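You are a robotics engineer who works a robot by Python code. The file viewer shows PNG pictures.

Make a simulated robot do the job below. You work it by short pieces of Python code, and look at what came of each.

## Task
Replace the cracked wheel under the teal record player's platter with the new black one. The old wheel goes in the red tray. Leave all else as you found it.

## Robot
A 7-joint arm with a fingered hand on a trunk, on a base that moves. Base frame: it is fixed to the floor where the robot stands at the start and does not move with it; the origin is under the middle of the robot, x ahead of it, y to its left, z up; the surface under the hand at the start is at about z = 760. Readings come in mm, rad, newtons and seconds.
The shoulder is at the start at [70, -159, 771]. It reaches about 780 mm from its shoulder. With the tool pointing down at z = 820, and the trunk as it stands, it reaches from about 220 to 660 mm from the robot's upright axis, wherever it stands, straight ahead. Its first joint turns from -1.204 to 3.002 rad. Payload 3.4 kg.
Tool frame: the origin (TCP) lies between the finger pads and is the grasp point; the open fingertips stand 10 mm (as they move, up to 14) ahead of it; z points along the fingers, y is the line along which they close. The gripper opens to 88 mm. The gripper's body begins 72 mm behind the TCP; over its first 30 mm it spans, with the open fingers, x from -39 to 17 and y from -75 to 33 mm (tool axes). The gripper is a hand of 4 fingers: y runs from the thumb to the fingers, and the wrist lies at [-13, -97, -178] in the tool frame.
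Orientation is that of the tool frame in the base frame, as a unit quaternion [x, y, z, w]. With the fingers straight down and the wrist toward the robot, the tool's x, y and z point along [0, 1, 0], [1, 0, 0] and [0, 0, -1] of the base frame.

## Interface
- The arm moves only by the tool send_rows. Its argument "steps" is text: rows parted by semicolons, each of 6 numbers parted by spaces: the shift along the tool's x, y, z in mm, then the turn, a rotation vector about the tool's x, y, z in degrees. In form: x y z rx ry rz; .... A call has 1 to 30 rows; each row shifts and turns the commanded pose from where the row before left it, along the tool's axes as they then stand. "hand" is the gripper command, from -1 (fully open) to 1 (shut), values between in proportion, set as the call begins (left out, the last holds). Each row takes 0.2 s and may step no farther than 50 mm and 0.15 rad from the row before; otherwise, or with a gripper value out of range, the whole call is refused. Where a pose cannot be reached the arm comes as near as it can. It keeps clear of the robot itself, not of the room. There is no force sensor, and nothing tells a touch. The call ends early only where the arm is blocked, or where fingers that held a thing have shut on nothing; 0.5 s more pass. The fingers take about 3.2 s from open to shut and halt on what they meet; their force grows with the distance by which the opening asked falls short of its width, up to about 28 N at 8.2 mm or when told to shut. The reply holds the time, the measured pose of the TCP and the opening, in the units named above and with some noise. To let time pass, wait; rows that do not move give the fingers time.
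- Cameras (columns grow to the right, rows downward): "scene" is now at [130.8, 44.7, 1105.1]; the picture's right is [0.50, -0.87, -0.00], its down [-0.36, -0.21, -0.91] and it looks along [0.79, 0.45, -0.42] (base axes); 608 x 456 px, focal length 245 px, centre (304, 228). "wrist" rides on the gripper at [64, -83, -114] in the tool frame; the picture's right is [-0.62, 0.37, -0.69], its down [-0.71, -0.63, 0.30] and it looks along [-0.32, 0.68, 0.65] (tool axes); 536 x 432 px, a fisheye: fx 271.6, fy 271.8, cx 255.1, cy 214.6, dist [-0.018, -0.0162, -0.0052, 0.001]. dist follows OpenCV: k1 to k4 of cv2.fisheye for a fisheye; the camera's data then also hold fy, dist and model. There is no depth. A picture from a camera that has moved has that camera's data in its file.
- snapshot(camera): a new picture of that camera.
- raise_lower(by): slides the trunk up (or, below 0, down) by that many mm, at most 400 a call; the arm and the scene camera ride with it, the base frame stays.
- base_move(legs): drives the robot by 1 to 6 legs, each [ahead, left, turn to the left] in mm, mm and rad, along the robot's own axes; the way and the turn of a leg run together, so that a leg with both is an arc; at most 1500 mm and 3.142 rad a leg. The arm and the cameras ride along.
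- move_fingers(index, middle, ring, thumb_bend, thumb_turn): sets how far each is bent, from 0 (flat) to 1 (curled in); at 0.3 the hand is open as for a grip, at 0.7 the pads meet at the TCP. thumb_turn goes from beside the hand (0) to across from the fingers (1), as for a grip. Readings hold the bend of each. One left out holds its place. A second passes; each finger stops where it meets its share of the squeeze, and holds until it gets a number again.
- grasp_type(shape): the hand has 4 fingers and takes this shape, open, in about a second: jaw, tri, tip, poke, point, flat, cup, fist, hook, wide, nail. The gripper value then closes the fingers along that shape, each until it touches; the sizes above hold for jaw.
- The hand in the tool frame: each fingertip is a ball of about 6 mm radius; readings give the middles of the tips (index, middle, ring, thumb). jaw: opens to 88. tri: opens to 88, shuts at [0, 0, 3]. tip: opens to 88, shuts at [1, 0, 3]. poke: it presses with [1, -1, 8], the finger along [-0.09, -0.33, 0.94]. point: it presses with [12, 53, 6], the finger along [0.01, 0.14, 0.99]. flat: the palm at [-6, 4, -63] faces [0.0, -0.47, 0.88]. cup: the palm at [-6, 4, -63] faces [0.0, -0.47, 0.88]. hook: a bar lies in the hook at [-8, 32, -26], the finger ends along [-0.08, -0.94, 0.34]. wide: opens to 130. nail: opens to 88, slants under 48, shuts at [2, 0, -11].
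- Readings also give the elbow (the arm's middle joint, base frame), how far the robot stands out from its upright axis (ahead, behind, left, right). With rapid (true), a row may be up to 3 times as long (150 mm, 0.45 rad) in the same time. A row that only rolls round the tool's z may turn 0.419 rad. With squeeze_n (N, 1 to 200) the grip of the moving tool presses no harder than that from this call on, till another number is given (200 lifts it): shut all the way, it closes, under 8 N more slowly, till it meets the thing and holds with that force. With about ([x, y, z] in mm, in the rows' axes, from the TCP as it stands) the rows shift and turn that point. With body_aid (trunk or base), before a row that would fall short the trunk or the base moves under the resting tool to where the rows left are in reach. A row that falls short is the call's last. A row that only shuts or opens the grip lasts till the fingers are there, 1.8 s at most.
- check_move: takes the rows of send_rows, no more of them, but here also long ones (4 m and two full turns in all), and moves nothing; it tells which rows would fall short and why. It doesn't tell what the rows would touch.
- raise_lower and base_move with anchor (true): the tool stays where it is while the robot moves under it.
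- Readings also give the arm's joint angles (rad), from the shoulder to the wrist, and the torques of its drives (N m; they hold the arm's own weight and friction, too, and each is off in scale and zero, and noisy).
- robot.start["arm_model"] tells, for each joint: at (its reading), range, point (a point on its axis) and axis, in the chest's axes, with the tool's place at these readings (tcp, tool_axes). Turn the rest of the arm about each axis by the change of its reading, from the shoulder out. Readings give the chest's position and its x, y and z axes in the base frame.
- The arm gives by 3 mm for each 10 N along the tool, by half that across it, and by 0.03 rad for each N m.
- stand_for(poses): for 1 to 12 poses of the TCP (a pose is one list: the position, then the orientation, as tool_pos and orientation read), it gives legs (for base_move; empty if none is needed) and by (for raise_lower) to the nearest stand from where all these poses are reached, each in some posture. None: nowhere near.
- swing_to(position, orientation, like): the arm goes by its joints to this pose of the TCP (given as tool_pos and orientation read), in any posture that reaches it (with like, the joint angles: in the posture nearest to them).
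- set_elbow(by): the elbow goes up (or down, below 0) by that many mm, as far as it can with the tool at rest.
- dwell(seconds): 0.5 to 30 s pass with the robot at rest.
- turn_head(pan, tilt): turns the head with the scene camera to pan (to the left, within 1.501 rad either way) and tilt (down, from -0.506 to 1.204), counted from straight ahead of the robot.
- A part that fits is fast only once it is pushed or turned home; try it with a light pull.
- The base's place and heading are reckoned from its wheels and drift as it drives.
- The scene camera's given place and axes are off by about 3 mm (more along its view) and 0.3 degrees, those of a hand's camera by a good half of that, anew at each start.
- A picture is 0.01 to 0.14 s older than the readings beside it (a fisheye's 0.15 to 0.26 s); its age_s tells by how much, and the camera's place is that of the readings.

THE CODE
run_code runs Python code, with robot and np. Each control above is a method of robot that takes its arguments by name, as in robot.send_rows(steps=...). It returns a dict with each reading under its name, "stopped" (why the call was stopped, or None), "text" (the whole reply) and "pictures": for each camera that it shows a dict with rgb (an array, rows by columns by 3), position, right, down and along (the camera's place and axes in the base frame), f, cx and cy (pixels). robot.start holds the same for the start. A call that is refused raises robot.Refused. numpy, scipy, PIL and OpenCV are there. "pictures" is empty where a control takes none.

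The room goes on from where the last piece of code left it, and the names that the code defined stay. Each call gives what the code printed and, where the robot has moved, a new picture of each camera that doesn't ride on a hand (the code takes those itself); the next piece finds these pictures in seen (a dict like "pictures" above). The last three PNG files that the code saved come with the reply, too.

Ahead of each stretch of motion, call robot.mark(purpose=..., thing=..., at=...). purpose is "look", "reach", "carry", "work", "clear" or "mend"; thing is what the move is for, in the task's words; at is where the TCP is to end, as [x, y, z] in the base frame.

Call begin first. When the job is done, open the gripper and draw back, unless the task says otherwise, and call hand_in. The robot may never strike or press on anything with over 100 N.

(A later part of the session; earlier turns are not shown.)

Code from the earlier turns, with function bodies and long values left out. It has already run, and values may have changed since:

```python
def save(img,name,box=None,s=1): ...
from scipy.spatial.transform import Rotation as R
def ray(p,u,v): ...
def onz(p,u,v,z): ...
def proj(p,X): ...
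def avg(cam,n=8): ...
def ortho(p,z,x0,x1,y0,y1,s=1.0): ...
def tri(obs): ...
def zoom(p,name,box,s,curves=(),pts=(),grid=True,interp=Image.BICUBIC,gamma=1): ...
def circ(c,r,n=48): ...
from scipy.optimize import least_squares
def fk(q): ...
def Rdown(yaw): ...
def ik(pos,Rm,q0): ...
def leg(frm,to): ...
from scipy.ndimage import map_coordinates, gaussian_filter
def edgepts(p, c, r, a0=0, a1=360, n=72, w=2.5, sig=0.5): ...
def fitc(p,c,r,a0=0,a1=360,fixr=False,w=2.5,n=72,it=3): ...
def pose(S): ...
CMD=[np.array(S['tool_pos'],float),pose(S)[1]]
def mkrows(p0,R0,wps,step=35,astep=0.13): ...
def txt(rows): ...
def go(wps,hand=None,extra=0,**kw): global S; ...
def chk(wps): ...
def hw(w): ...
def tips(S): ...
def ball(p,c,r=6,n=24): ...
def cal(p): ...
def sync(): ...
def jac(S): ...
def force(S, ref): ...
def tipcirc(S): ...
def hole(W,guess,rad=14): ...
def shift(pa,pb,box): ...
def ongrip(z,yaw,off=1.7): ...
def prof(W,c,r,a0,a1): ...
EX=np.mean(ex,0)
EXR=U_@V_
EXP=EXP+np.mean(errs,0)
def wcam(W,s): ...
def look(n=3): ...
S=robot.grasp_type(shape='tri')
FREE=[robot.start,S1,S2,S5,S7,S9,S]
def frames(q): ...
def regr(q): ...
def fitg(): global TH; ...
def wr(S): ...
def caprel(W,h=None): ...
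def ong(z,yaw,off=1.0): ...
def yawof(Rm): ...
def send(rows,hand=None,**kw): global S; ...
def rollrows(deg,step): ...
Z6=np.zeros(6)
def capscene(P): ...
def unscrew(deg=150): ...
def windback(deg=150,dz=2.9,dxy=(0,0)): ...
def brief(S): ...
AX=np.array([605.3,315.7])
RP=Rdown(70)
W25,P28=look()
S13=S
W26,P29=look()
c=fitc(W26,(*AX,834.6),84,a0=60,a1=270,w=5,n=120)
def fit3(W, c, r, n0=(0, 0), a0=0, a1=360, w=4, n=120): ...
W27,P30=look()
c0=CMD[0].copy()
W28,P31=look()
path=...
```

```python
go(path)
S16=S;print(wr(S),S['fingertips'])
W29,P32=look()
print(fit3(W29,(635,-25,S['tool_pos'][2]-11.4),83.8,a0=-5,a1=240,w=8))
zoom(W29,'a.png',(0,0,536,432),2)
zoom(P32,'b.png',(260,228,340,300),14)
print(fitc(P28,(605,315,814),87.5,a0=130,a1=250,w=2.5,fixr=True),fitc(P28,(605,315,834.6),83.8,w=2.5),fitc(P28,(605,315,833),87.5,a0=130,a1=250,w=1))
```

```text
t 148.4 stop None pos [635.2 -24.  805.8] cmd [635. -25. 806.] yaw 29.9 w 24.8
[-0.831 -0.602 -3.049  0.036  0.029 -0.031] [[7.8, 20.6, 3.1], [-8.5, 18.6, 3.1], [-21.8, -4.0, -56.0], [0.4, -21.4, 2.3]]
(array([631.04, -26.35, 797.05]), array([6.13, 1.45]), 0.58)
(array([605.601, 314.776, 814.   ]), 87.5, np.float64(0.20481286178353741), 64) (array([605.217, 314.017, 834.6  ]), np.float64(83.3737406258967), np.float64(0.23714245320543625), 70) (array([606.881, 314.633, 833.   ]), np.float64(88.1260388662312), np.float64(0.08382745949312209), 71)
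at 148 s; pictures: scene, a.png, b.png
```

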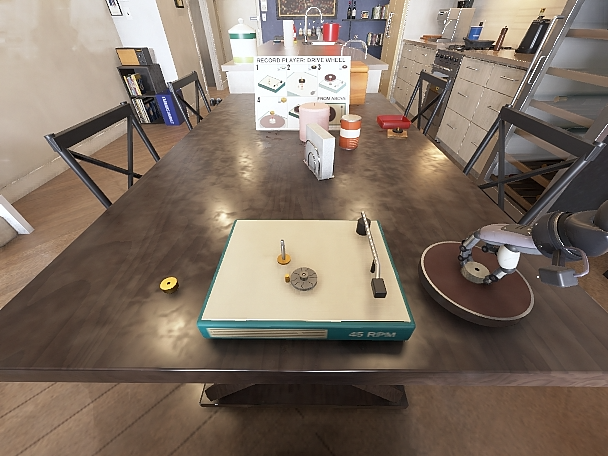

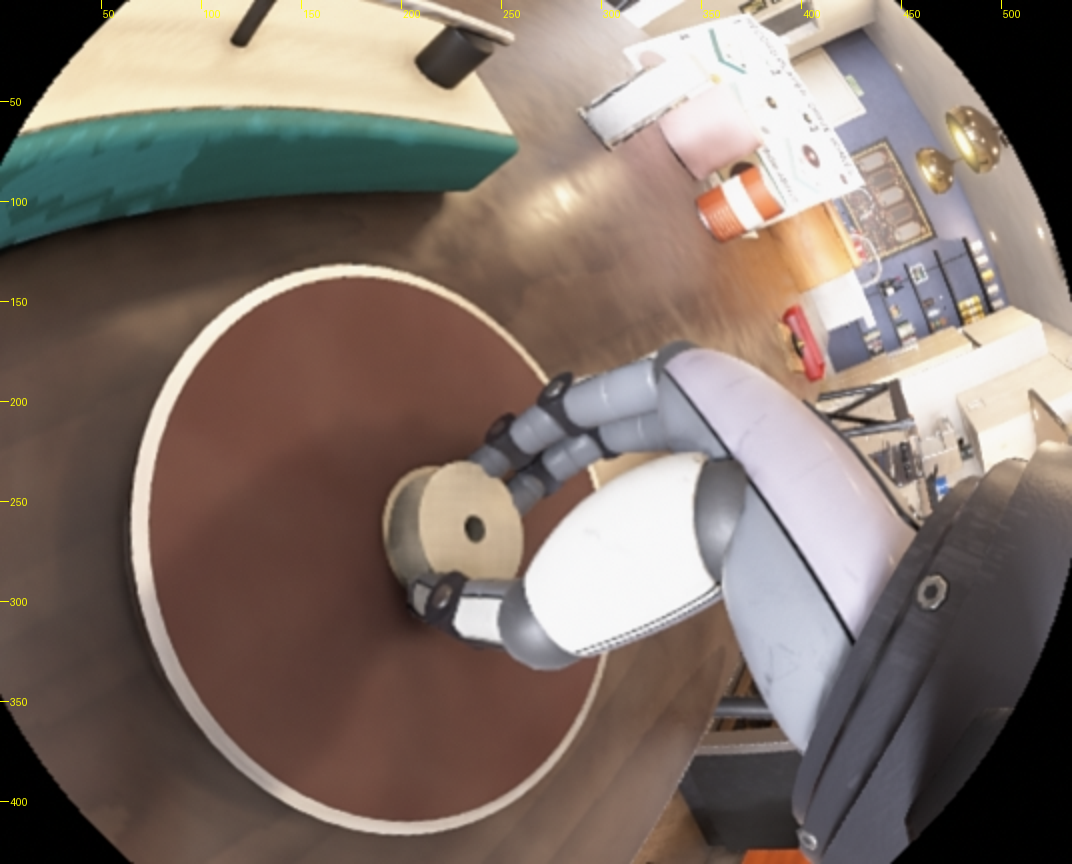

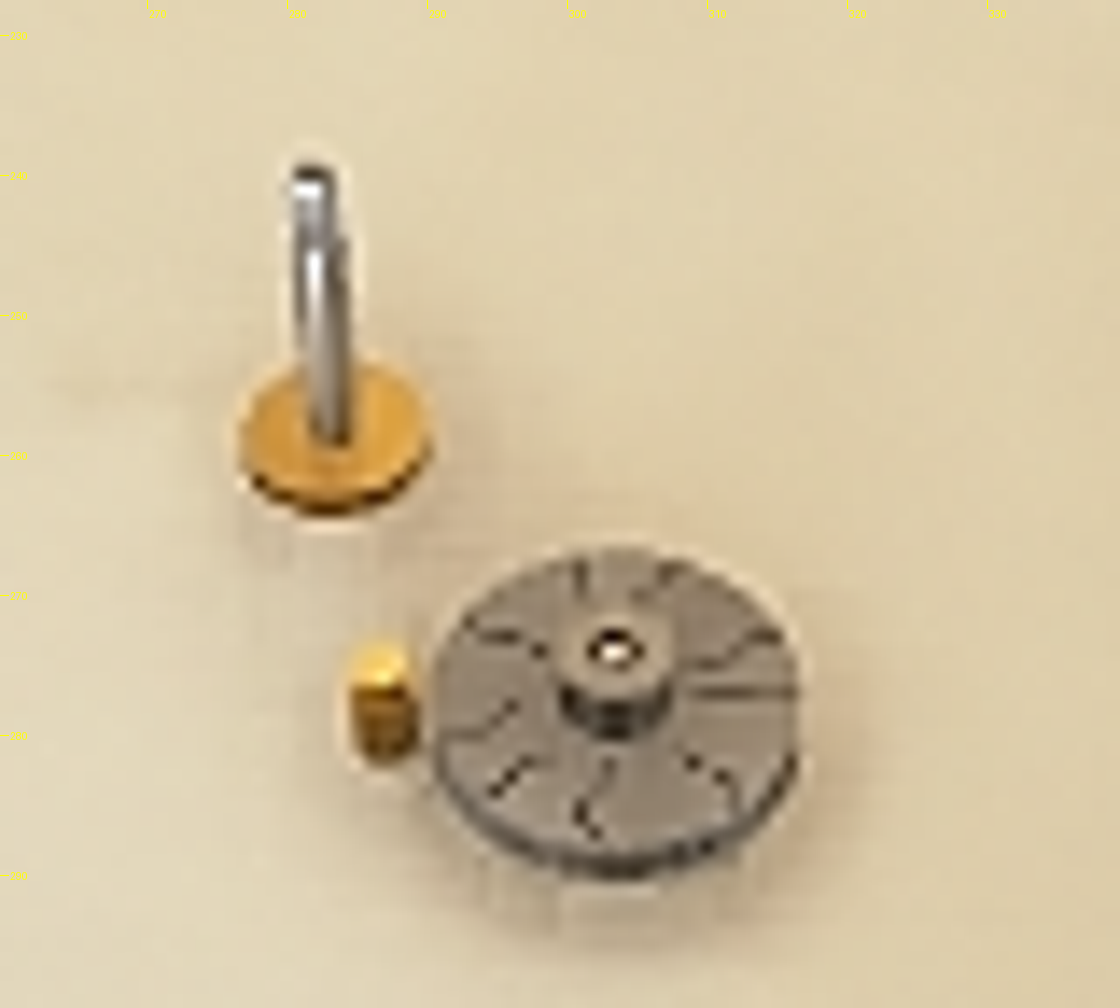

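```python
f=fit3(W29,(631,-26.3,797),83.8,n0=np.radians([6.1,1.45]),a0=15,a1=250,w=5);print(f,pose(S)[1].T@np.r_[f[1],0],pose(S)[1].T@(f[0]-pose(S)[0]))
go([(CMD[0]+[0,0,-11],None,3)])
F=wr(S);print(F,S['fingertips']);n=0
while F[2]<0.8 and n<4:
    go([(CMD[0]+[0,0,-1.5],None,4)]);F=wr(S);print(F);n+=1
W30,P33=look()
f=fit3(W30,(634,-25,S['tool_pos'][2]-10.5),83.8,a0=15,a1=250,w=8);f=fit3(W30,f[0],83.8,np.radians(f[1]),a0=15,a1=250,w=4);print(f,pose(S)[1].T@(f[0]-pose(S)[0]))
zoom(W29,'a.png',(170,200,300,320),8)
zoom(W30,'b.png',(170,200,300,320),8)
```

```text
(array([631.8 , -26.26, 798.6 ]), array([4.83, 2.22]), 0.32) [-0.483  5.294  0.03 ] [-0.254 -4.113  7.178]
t 149.6 stop None pos [635.2 -25.  795.6] cmd [635. -25. 795.] yaw 29.9 w 24.8
[-0.629 -0.473 -3.061  0.028  0.022  0.004] [[7.8, 20.6, 3.1], [-8.5, 18.6, 3.1], [-21.8, -4.0, -56.0], [0.4, -21.4, 2.3]]
t 150.2 stop None pos [635.  -25.  791.5] cmd [635.  -25.  793.5] yaw 29.9 w 24.7
[-0.825 -0.571 -2.687  0.042  0.029 -0.006]
t 150.5 stop None pos [635.1 -24.9 791.1] cmd [635. -25. 792.] yaw 29.9 w 24.7
[-1.369 -0.692 -0.612  0.025  0.022 -0.002]
t 150.9 stop None pos [634.4 -24.5 791.9] cmd [635.  -25.  790.5] yaw 29.7 w 24.8
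[-1.279 -1.098  2.389  0.042  0.03   0.018]
(array([631.21, -27.07, 784.94]), array([3.34, 1.  ]), 0.3) [-0.634 -4.102  6.928]
at 151 s; pictures: scene, a.png, b.png
```

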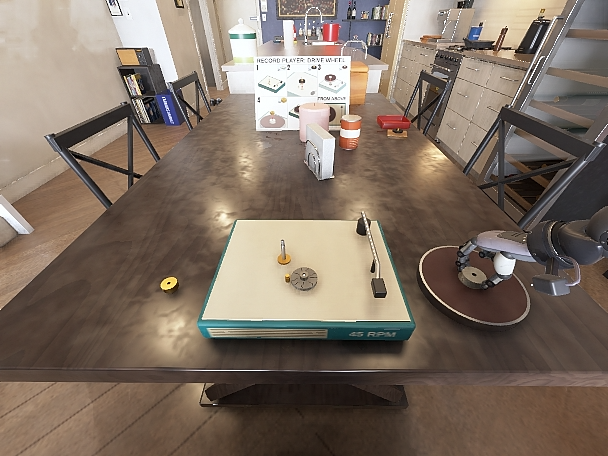

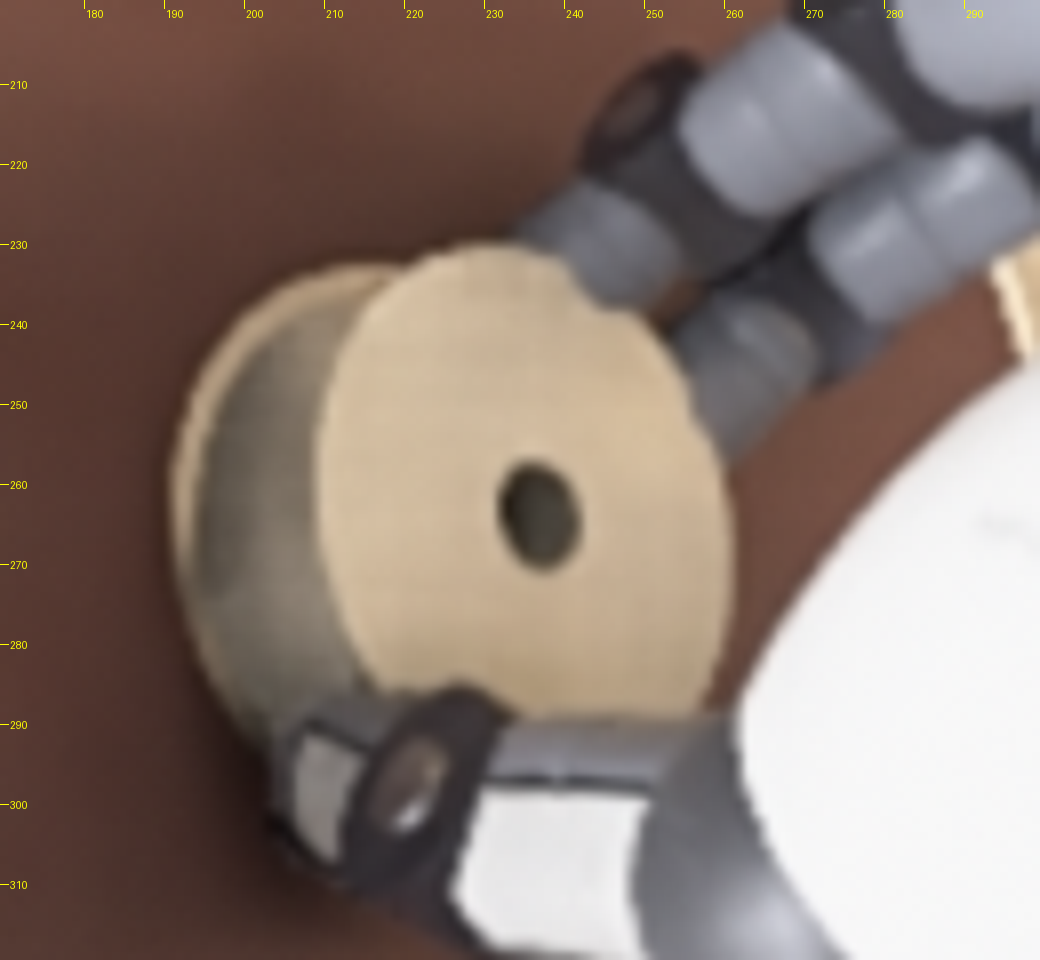

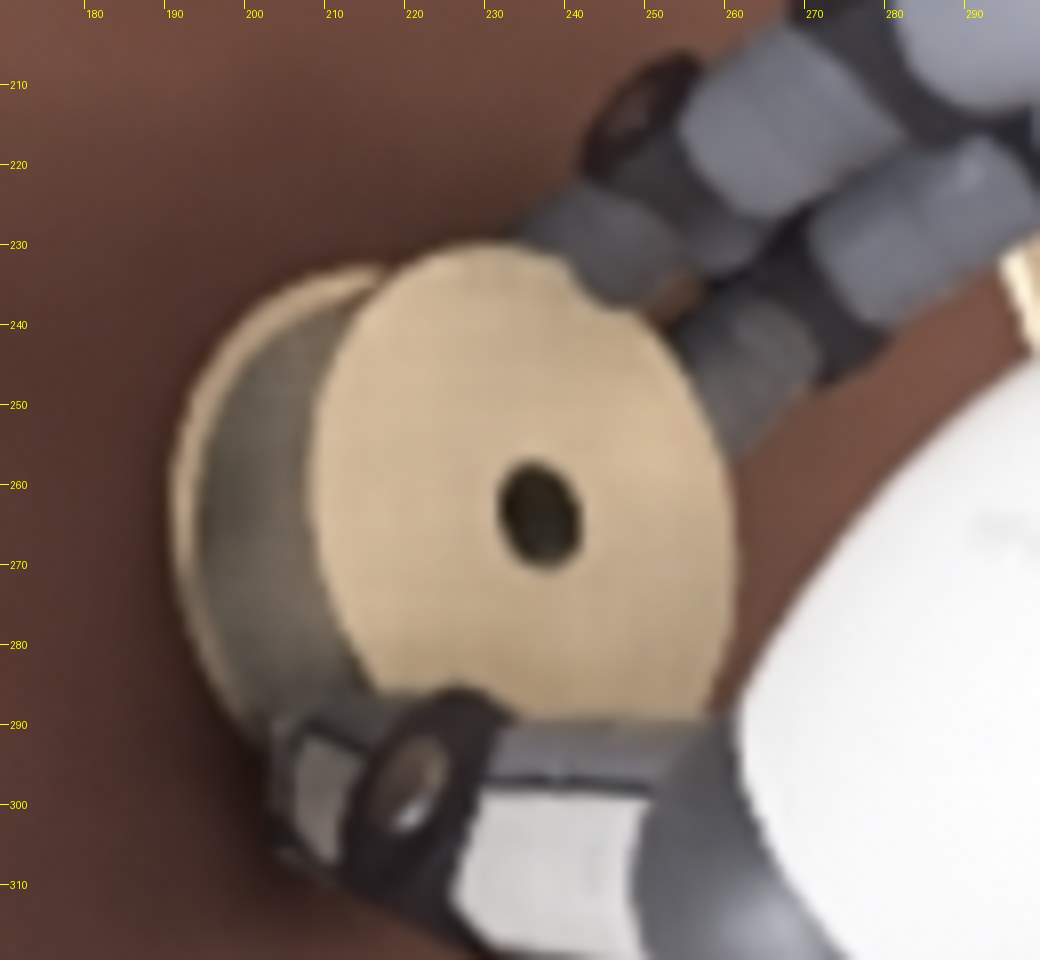

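```python
def fit3(W,c,r,n0=(0,0),a0=0,a1=360,w=4,n=120,sign=1,tilt=True,ch=(1,1,1)):
    x=np.r_[c,n0].astype(float)
    img=gaussian_filter(W['rgb'].astype(float)@np.array(ch,float),.5)
    for it in range(4):
        Rm=R.from_rotvec([x[3],x[4],0]).as_matrix();E=[]
        for a in np.radians(np.linspace(a0,a1,n)):
            X=lambda a:x[:3]+Rm@np.array([r*np.cos(a),r*np.sin(a),0])
            u=proj(W,X(a));t=proj(W,X(a+.01))-proj(W,X(a-.01));t/=np.linalg.norm(t);nn=np.array([t[1],-t[0]])
            if nn@(u-proj(W,x[:3]))<0: nn=-nn
            s=np.linspace(-w,w,81);pp=u+s[:,None]*nn
            g=np.gradient(map_coordinates(img,[pp[:,1],pp[:,0]],order=3,prefilter=False));g=g*sign if sign else abs(g);i=g.argmax()
            if 1<i<79: E.append(ray(W,*pp[i]))
        E=np.array(E);x0=x.copy()
        def f(x):
            nn=R.from_rotvec([x[3],x[4],0]).as_matrix()[:,2];t=((x[:3]-W['position'])@nn)/(E@nn)
            e=np.linalg.norm(W['position']+t[:,None]*E-x[:3],axis=1)-r
            return e
        if tilt: s=least_squares(f,x,loss='cauchy',f_scale=0.3,x_scale=[1,1,1,.01,.01]);x=s.x
        else: s=least_squares(lambda y:f(np.r_[y,x0[3:]]),x[:3],loss='cauchy',f_scale=0.3);x=np.r_[s.x,x0[3:]]
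        w=max(2.5,w*0.7)
    return x[:3].round(2),np.degrees(x[3:]).round(2),round(float(np.median(abs(s.fun))),2)
for W in (W26,W28,W29,W30):
    p,Rm=pose(W['S']);y=yawof(Rm);f=fit3(W,p-[0,0,11.4],83.8,a0=y-25,a1=y+215,w=8);print(f,Rm.T@np.r_[f[1],0],Rm.T@(f[0]-p))
S_platdown=S
# spindle foot gives the deck height; wheel and its hub
def onaxis(P,u,v,xy):
    d=ray(P,u,v);t=((np.array(xy)-P['position'][:2])@d[:2])/(d[:2]@d[:2]);return P['position']+t*d
print('flange',onaxis(P32,283.3,258.3,(605.2,314)),'tip',onaxis(P32,281.7,239.8,(605.2,314)))
for z in (816,819): 
    k=fitc(P32,onz(P32,303.4,277.5,z),22.5);print(k,onaxis(P32,303.3,273.8,k[0][:2]))
```

```text
(array([606.01, 314.4 , 835.25]), array([-0.27,  0.08]), 0.05) [ 0.281 -0.017 -0.001] [ 0.622 -0.432 10.747]
(array([605.01, 316.3 , 904.09]), array([-0.35,  0.12]), 0.06) [ 0.37  -0.006 -0.001] [ 0.788 -0.277 11.407]
(array([634.46, -23.2 , 794.5 ]), array([1.33, 1.18]), 0.04) [0.36  1.741 0.009] [ 1.079 -0.304 11.297]
(array([633.76, -23.93, 780.75]), array([0.06, 0.19]), 0.04) [0.135 0.146 0.001] [ 0.837 -0.364 11.146]
flange [605.131 314.243 813.959] tip [605.081 314.419 859.346]
(array([565.11 , 271.336, 816.   ]), np.float64(23.625776986021574), np.float64(0.4870464678199511), 71) [565.074 271.562 827.122]
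(array([562.751, 270.908, 819.   ]), np.float64(23.385810916908646), np.float64(0.457442117149931), 71) [562.707 271.184 830.057]
at 151 s; pictures: none, as the robot has not moved
```

```python
robot.mark(purpose='clear',thing='platter',at=[635,-25,820])
go([(CMD[0]+[0,0,2],None)],hand=hw(54),extra=2)
go([((635,-25,822),None,15)])
robot.mark(purpose='reach',thing='cracked wheel',at=[564,271,828])
RO=Rdown(18)
path=[((625,20,875),Rdown(28)),((595,140,890),Rdown(23),40),((568,250,878),Rdown(19)),((563.7,271.2,850),RO,20)]
go(path,hand=hw(30))
FREE.append(S);fitg()
W31,P34=look()
zoom(W31,'a.png',(150,200,280,330),8,[circ((563.7,271.2,818),23.4),circ((563.7,271.2,829),7)])
zoom(P34,'b.png',(260,228,340,300),14)
```

```text
t 152.1 stop None pos [631.9 -24.1 792.2] cmd [635.  -25.  792.5] yaw 30.0 w 55.0
t 153.2 stop None pos [632.9 -24.  819.9] cmd [635. -25. 822.] yaw 30.0 w 55.7
t 156.2 stop None pos [563.6 271.7 850.8] cmd [563.7 271.2 850. ] yaw 18.0 w 29.3
at 156 s; pictures: scene, a.png, b.png
```

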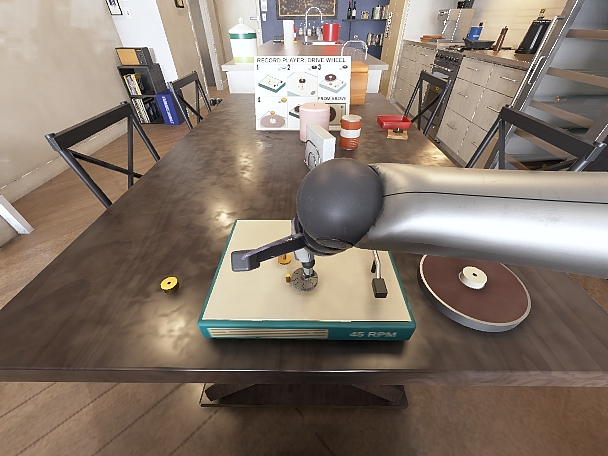

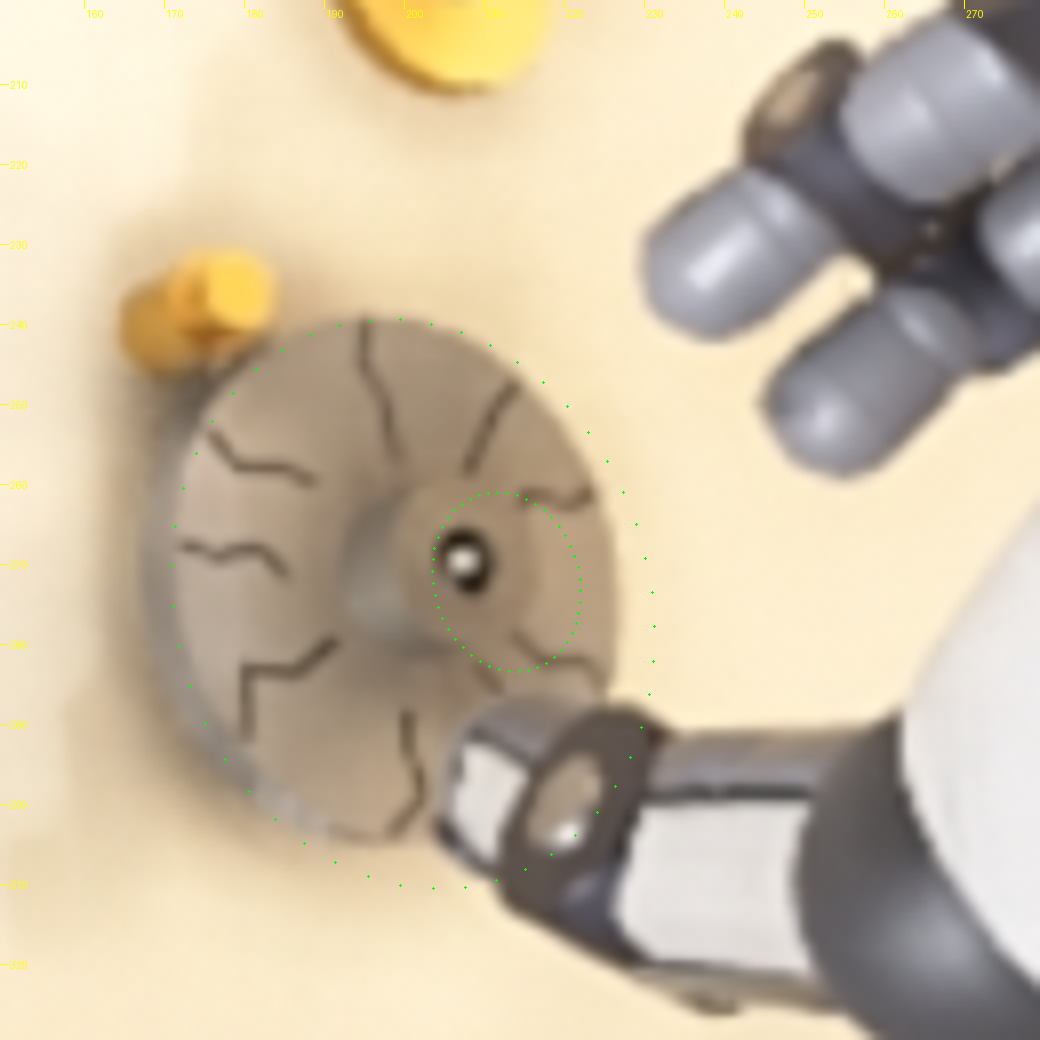

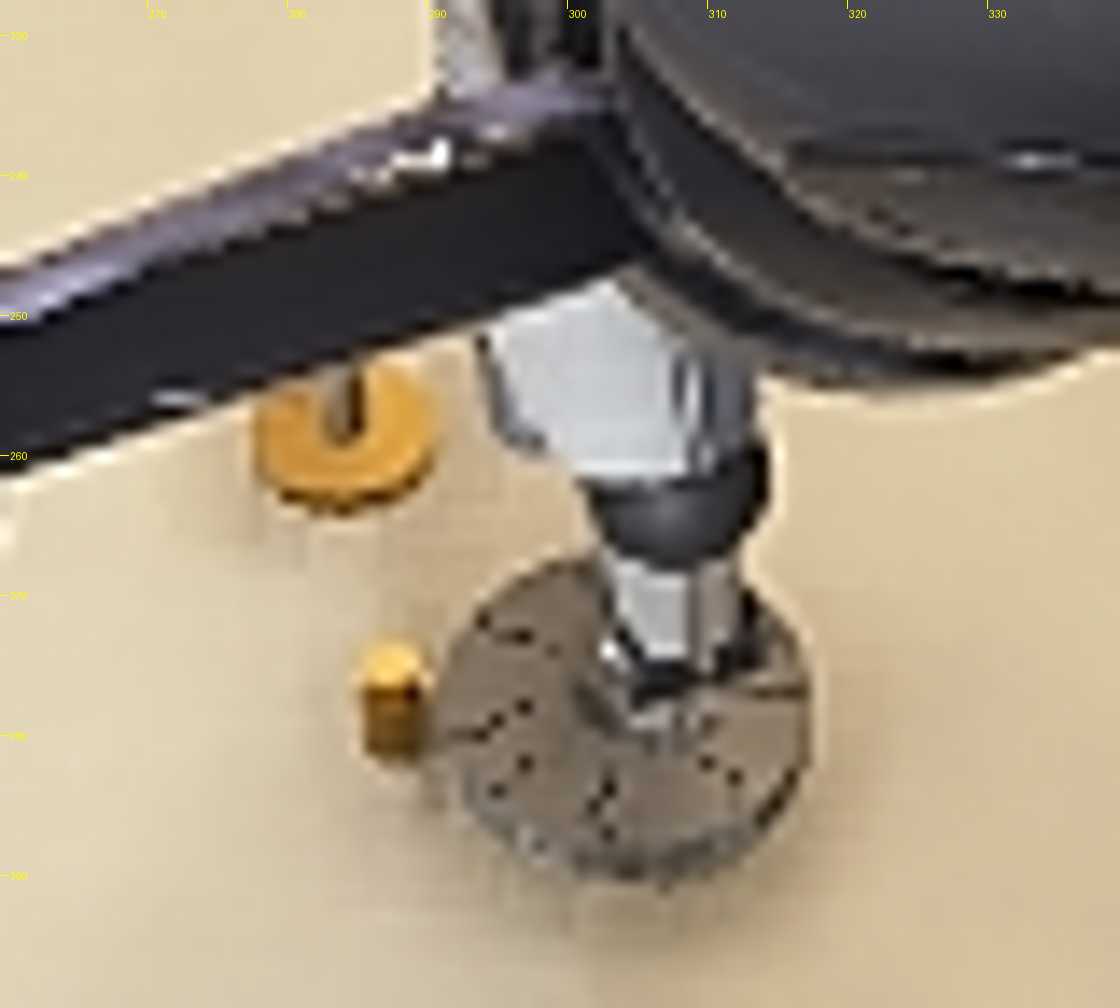

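```python
print('hub',tri([(W31,207.6,269.4),(P32,303.3,273.8)]))
print('motor top',tri([(W31,179.4,235.6),(P34,287.6,275.0)]),tri([(W31,179.4,235.6),(P32,286.8,275.0)]))
for z in (817,819,821,823):
    k=fitc(W31,onz(W31,199.5,272,z),22.5,a0=-60,a1=80);k2=fitc(W31,k[0],k[1],w=1.5);print(k,k2,onaxis(W31,207.6,269.4,k2[0][:2]), fitc(P32,onz(P32,303.4,277.5,z),23,a0=-80,a1=100)[:2])
print('flange',fitc(W31,(605,314,814),12))
zoom(W31,'a.png',(140,130,300,330),5,[circ((605.3,315,814),12),circ((605.3,315,859.3),2.5)])
```

```text
hub (array([567.716, 272.5  , 821.813]), [[2.0, -0.5], [-0.3, 0.8]])
motor top (array([565.898, 299.822, 815.666]), [[2.0, -0.1], [-0.5, 0.7]]) (array([564.689, 299.916, 817.511]), [[2.0, -0.1], [-0.4, 0.7]])
(array([564.112, 273.668, 817.   ]), np.float64(21.552031278194864), np.float64(0.10006077917446099), 72) (array([563.992, 273.652, 817.   ]), np.float64(21.64640218596526), np.float64(0.14064429894130015), 63) [564.029 273.76  824.965] (array([566.551, 271.591, 817.   ]), np.float64(21.86506173835391))
(array([562.802, 274.095, 819.   ]), np.float64(21.272704802612374), np.float64(0.10438248737931488), 72) (array([562.705, 274.106, 819.   ]), np.float64(21.338622121360224), np.float64(0.12991953439783366), 64) [562.736 274.198 826.863] (array([564.969, 271.352, 819.   ]), np.float64(21.740026032721953))
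(array([561.49 , 274.526, 821.   ]), np.float64(21.000817301821897), np.float64(0.10771000060783287), 72) (array([561.416, 274.542, 821.   ]), np.float64(21.0443957397257), np.float64(0.12869413240941974), 64) [561.448 274.635 828.755] (array([563.387, 271.105, 821.   ]), np.float64(21.60701665657647))
(array([560.224, 274.975, 823.   ]), np.float64(20.686498227783375), np.float64(0.10158955889986387), 72) (array([560.131, 274.98 , 823.   ]), np.float64(20.749794049330404), np.float64(0.12645829200149628), 64) [560.162 275.071 830.644] (array([561.825, 270.842, 823.   ]), np.float64(21.46678797826537))
flange (array([602.906, 316.112, 814.   ]), np.float64(11.663757301167012), np.float64(0.12291819099892187), 57)
at 156 s; pictures: a.png
```

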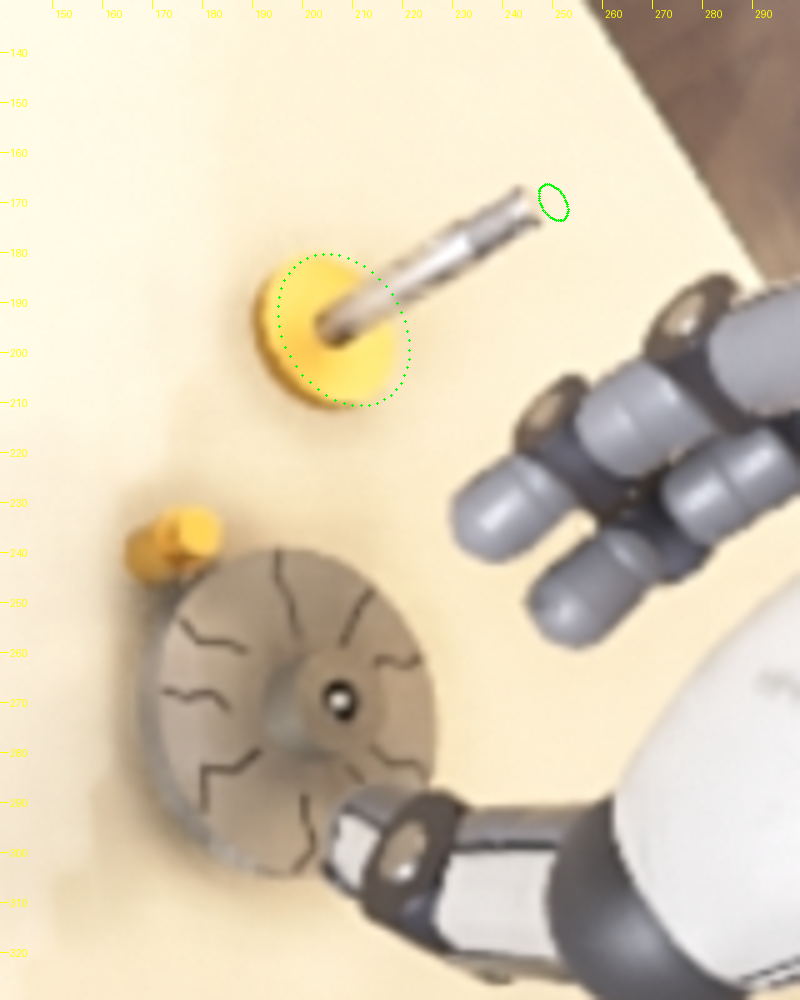

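```python
def camtcp(W):
    w=W.get('rawcam'); 
    Rm=np.array([w['right'],w['down'],w['along']]).T@EXR
    return w['position']-Rm@EX[0]
def wcam(W,s):
    p,Rm=pose(s);q=dict(W);q['rawcam']={k:W[k] for k in ('position','right','down','along')}
    q.update(position=p+Rm@EXP,right=Rm@EXR[0],down=Rm@EXR[1],along=Rm@EXR[2]);q['S']=s;return q
W31,_=look(1);print(camtcp(W31),S['tool_pos'],S['fingertips'])
S17=S
go([((565.6,273,836),RO,14),((565.6,273,828),RO,4)],hand=hw(26))
W32,P35=look();print(wr(S),camtcp(W32),S['fingertips'])
f=fit3(W32,(566,273,817),22,a0=-40,a1=60,sign=1,tilt=False);print(f)
print(fitc(W32,(566,273,817),22,a0=20,a1=200,w=2.5),fitc(W32,(605,315,814),12))
h=hole(W32,proj(W32,(566,273,825)),5);print(h,onz(W32,*h,825))
zoom(W32,'a.png',(170,200,290,320),9,[circ((566,273,817),22),circ((566,273,825),7.3)])
```

```text
[564.966 272.711 852.363] [563.6, 271.7, 850.8] [[7.6, 21.0, 4.0], [-8.1, 21.0, 2.5], [-21.6, -6.1, -46.4], [0.1, -21.7, 1.7]]
t 157.5 stop None pos [565.7 273.8 828.2] cmd [565.6 273.  828. ] yaw 18.0 w 25.8
[-0.134  0.413  2.404 -0.003  0.026  0.003] [565.837 274.16  828.574] [[7.0, 18.8, 3.5], [-8.5, 18.2, 2.3], [-21.6, -6.1, -46.4], [-0.2, -20.0, 1.9]]
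(array([560.25, 273.04, 822.63]), array([0., 0.]), 0.18)
(array([565.485, 272.488, 817.   ]), np.float64(21.413220509296554), np.float64(0.18260663311667003), 61) (array([604.845, 314.943, 814.   ]), np.float64(11.829714797901655), np.float64(0.10885196221800175), 68)
[234.213 271.974] [565.388 270.479 825.   ]
at 158 s; pictures: scene, a.png
```

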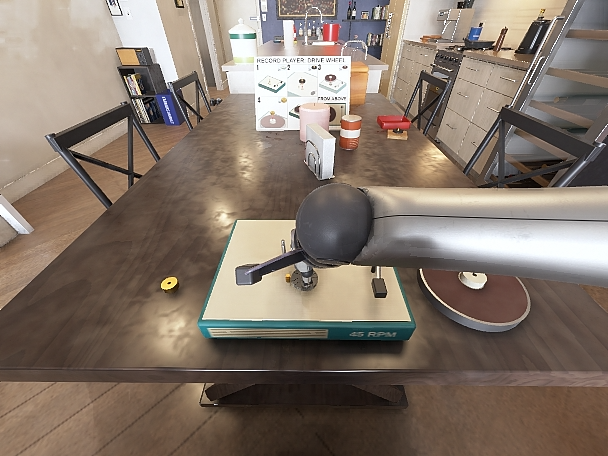

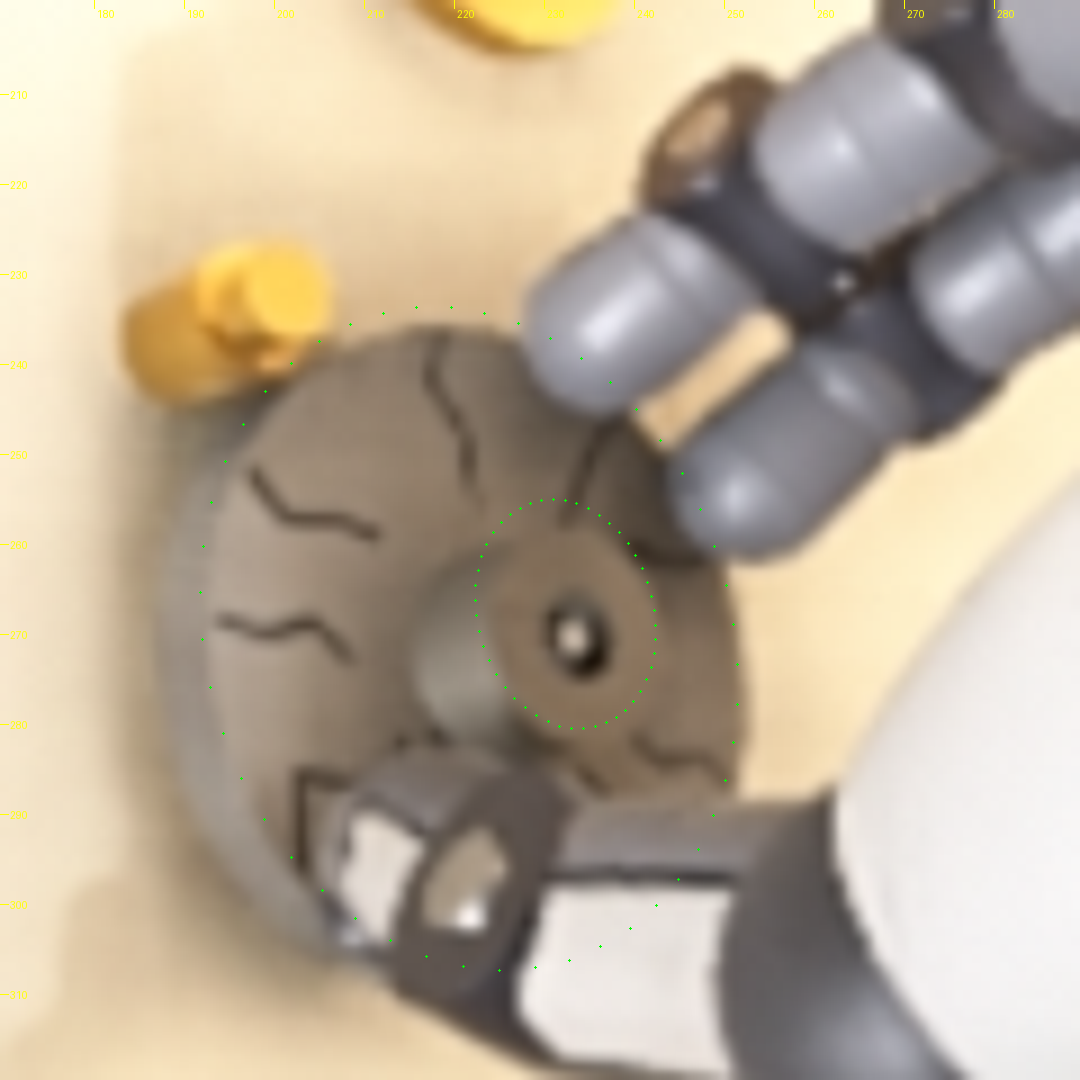

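```python
print(force(S,S17),S['joint torques'],S17['joint torques'])
send([np.array([-1.5,-0.3,0.8,0,0,0]),Z6,Z6,Z6,Z6],hand=1,squeeze_n=8)
print(wr(S),S['fingertips'])
if S['width']>14: send([Z6]*3)
print(wr(S),tipcirc(S),S['fingertips'])
W33,P36=look();S18=S
zoom(W33,'a.png',(170,200,290,320),9)
```

```text
[ 1.348  1.713  0.584 -0.013  0.008  0.009] [5.09, -1.4, 4.54, -3.44, -0.31, -0.01, 0.22] [5.68, -2.04, 4.67, -4.12, -0.56, 0.31, 0.26]
t 159.1 stop None pos [566.3 272.2 829. ] cmd [565.8 271.5 827.2] yaw 18.1 w 12.9
[-2.069 -1.144  3.276 -0.022  0.023  0.026] [[7.3, 12.9, 2.3], [-6.9, 6.5, 3.3], [-21.0, -5.5, -48.4], [0.9, -12.1, 1.9]]
[-2.069 -1.144  3.276 -0.022  0.023  0.026] (array([4.43 , 0.316, 2.5  ]), np.float64(12.907584544645008), array([565.226, 276.509, 826.5  ])) [[7.3, 12.9, 2.3], [-6.9, 6.5, 3.3], [-21.0, -5.5, -48.4], [0.9, -12.1, 1.9]]
at 159 s; pictures: scene, a.png
```

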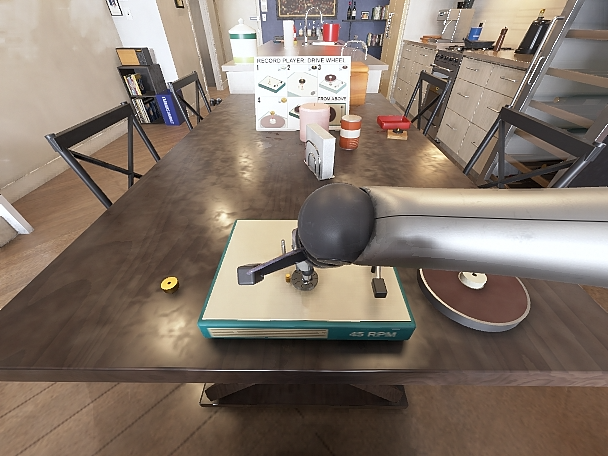

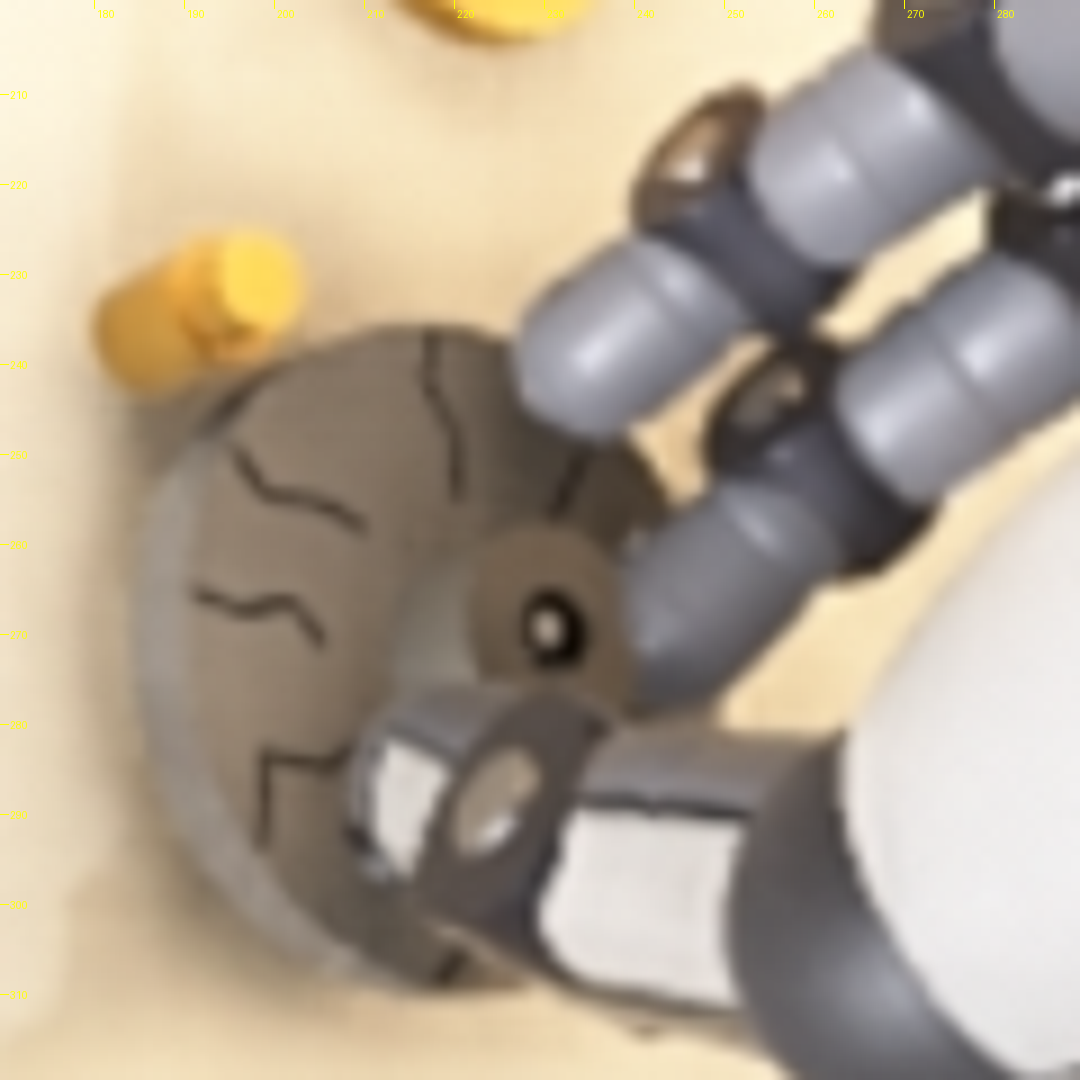

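```python
robot.mark(purpose='carry',thing='cracked wheel, off its pin',at=[566,272,860])
send([np.array([0.5,0,-2.2,0,0,0]),Z6,Z6])
print(wr(S),tipcirc(S),S['fingertips'])
W34,P37=look();S19=S
zoom(W34,'a.png',(170,200,290,320),9)
```

```text
t 160.1 stop None pos [566.  272.2 829.5] cmd [565.6 272.  829.4] yaw 18.0 w 9.5
[-0.189 -0.399 -0.485  0.011  0.002 -0.004] (array([ 2.969, -0.034,  2.667]), np.float64(12.242302443005388), array([565.051, 275.014, 826.833])) [[5.7, 11.9, 2.7], [-7.9, 5.6, 3.4], [-21.5, -4.8, -53.3], [0.9, -12.1, 1.9]]
at 160 s; pictures: scene, a.png
```

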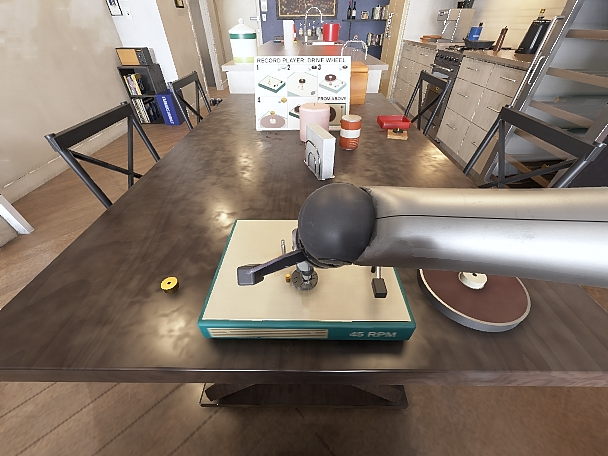

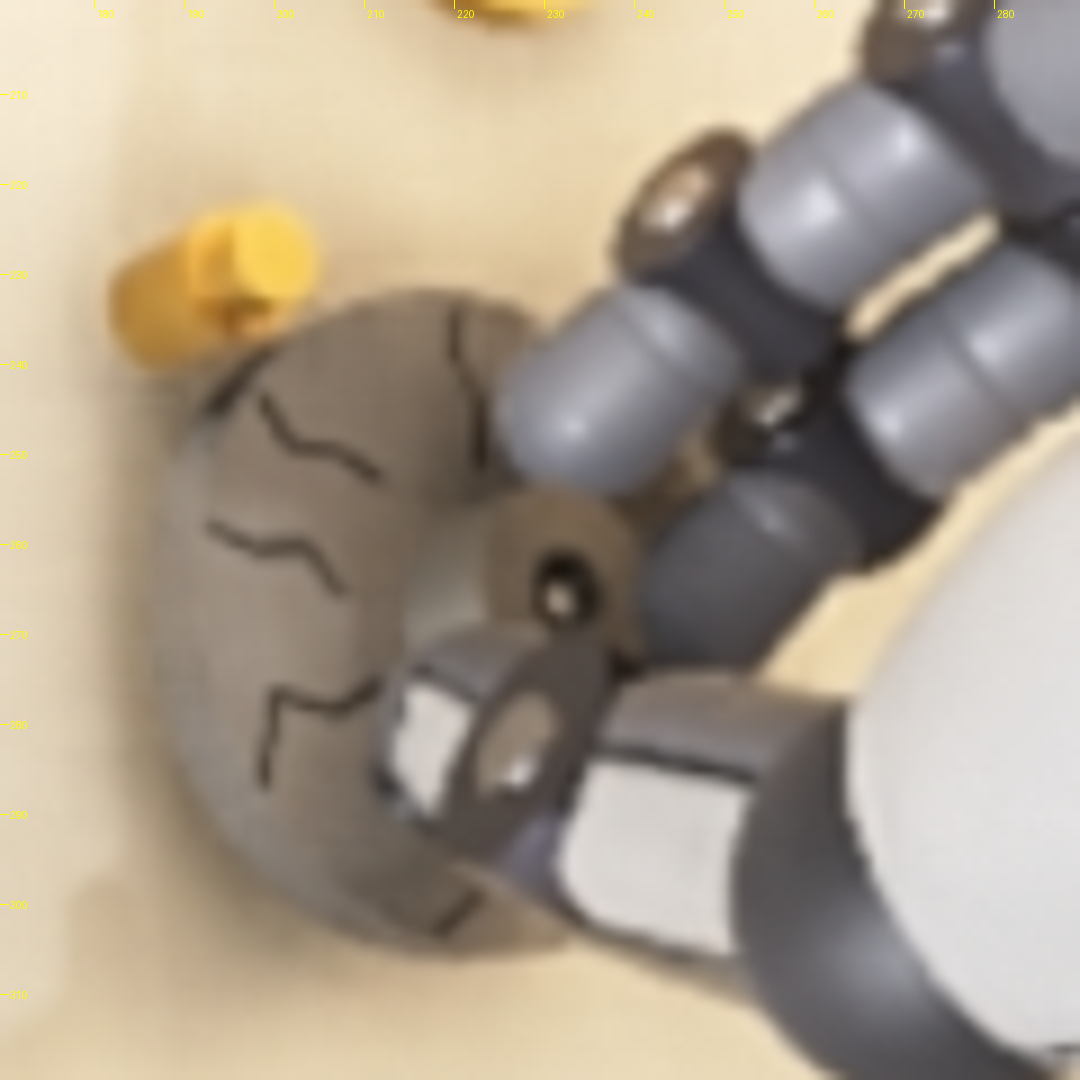

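```python
c0=CMD[0].copy()
go([(c0+[0,0.5,12],None,3),(c0+[0,0.5,36],None,8)])
print(wr(S),tipcirc(S),S['fingertips'])
W35,P38=look(4);S20=S
zoom(W35,'a.png',(150,200,280,320),8)
zoom(P38,'b.png',(260,228,340,300),14)
```

```text
t 162.1 stop None pos [565.4 273.3 865.6] cmd [565.6 272.5 865.4] yaw 18.0 w 7.3
[ 0.48   0.165 -0.819  0.028 -0.01  -0.043] (array([ 3.648, -0.255,  3.067]), np.float64(12.3273714147488), array([564.031, 276.691, 862.533])) [[5.7, 11.9, 2.7], [-7.2, 5.6, 3.9], [-21.5, -3.9, -52.3], [0.6, -12.2, 2.6]]
at 162 s; pictures: scene, a.png, b.png
```

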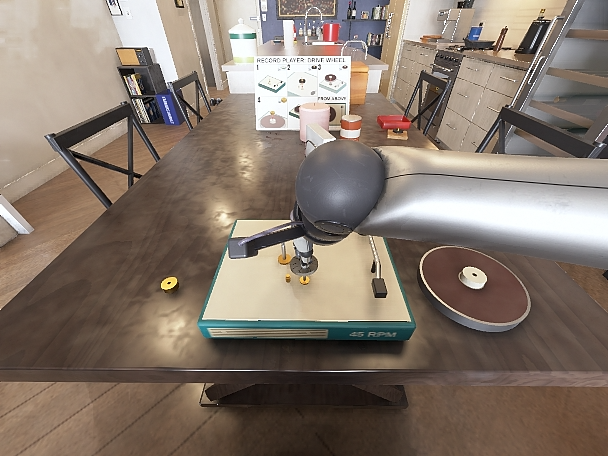

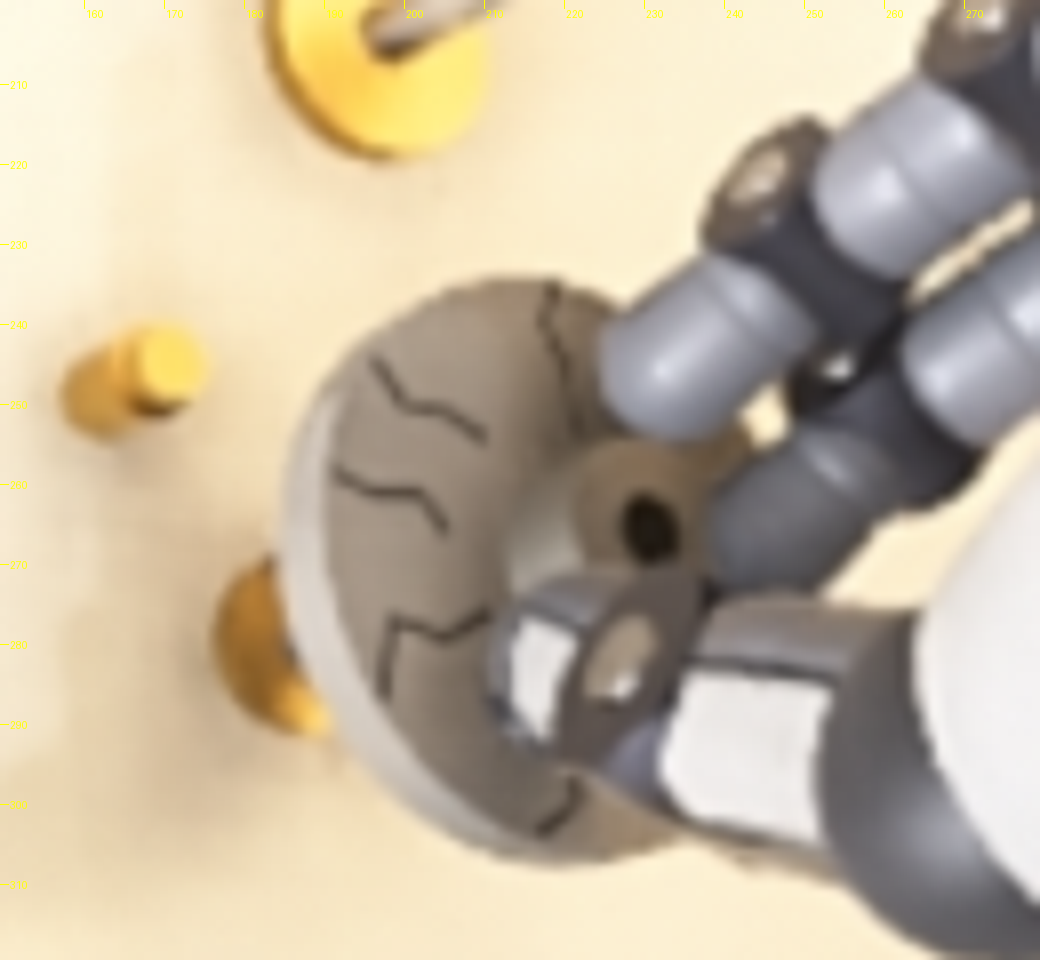

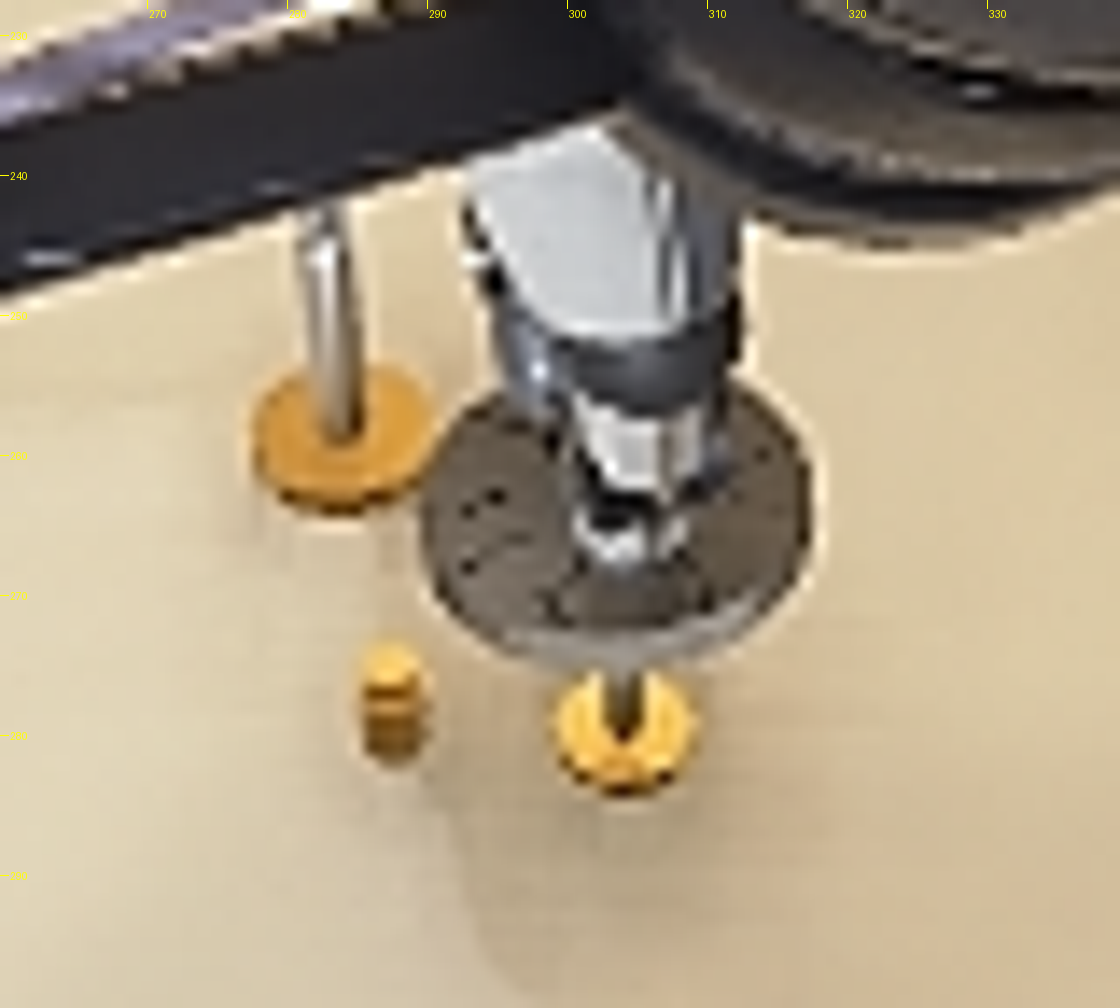

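```python
robot.mark(purpose='carry',thing='cracked wheel, to the red tray',at=[1580,0,790])
path=[((555,245,915),Rdown(15),30),((545,150,960),Rdown(12),35)]
go(path)
print(S['text'])
W36,P39=look(4)
zoom(W36,'a.png',(150,200,280,320),8)
zoom(P39,'b.png',(260,228,340,300),14)
robot.mark(purpose='look',thing='the way to the red tray',at=[545,150,960])
S=robot.turn_head(pan=-0.95,tilt=0.6)
P40=cal(avg('scene',3))
zoom(P40,'c.png',(0,0,608,456),2,gamma=0.7)
```

```text
t 163.9 stop None pos [546.1 149.  961. ] cmd [545. 150. 960.] yaw 12.0 w 7.3
time_s: 163.9
tool_pos: [546.1, 149.0, 961.0]
orientation: [0.629, 0.777, 0.002, 0.0]
width: 7.3
shape: tri
bend: [0.66, 0.69, 1.0, 0.66, 1.0]
fingertips: [[5.7, 11.9, 2.7], [-7.2, 5.6, 3.9], [-21.5, -3.9, -52.3], [0.6, -12.2, 2.6]]
joint angles: [2.704, 0.96, 1.442, 1.986, -1.192, -1.676, 0.99]
joint torques: [5.2, -4.61, 4.31, -4.26, -0.43, 0.25, 0.21]
elbow: [383.2, -130.5, 995.3]
joints allow a turn about the tool's z of: [1.222, -2.269]
trunk travel left (down, up): [-453.0, 387.0]
robot x, y, heading: [173.5, 214.4, 0.157]
stands out: [395.0, 254.0, 257.0, 439.0]
chest position: [175.5, 213.0, 829.8]
chest axes: [[0.9879, 0.1552, -0.0001], [-0.1552, 0.9879, 0.0012], [0.0003, -0.0012, 1.0]]
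head pan, tilt: [-0.002, 0.698]
at 166 s; pictures: scene, a.png, b.png, c.png
```

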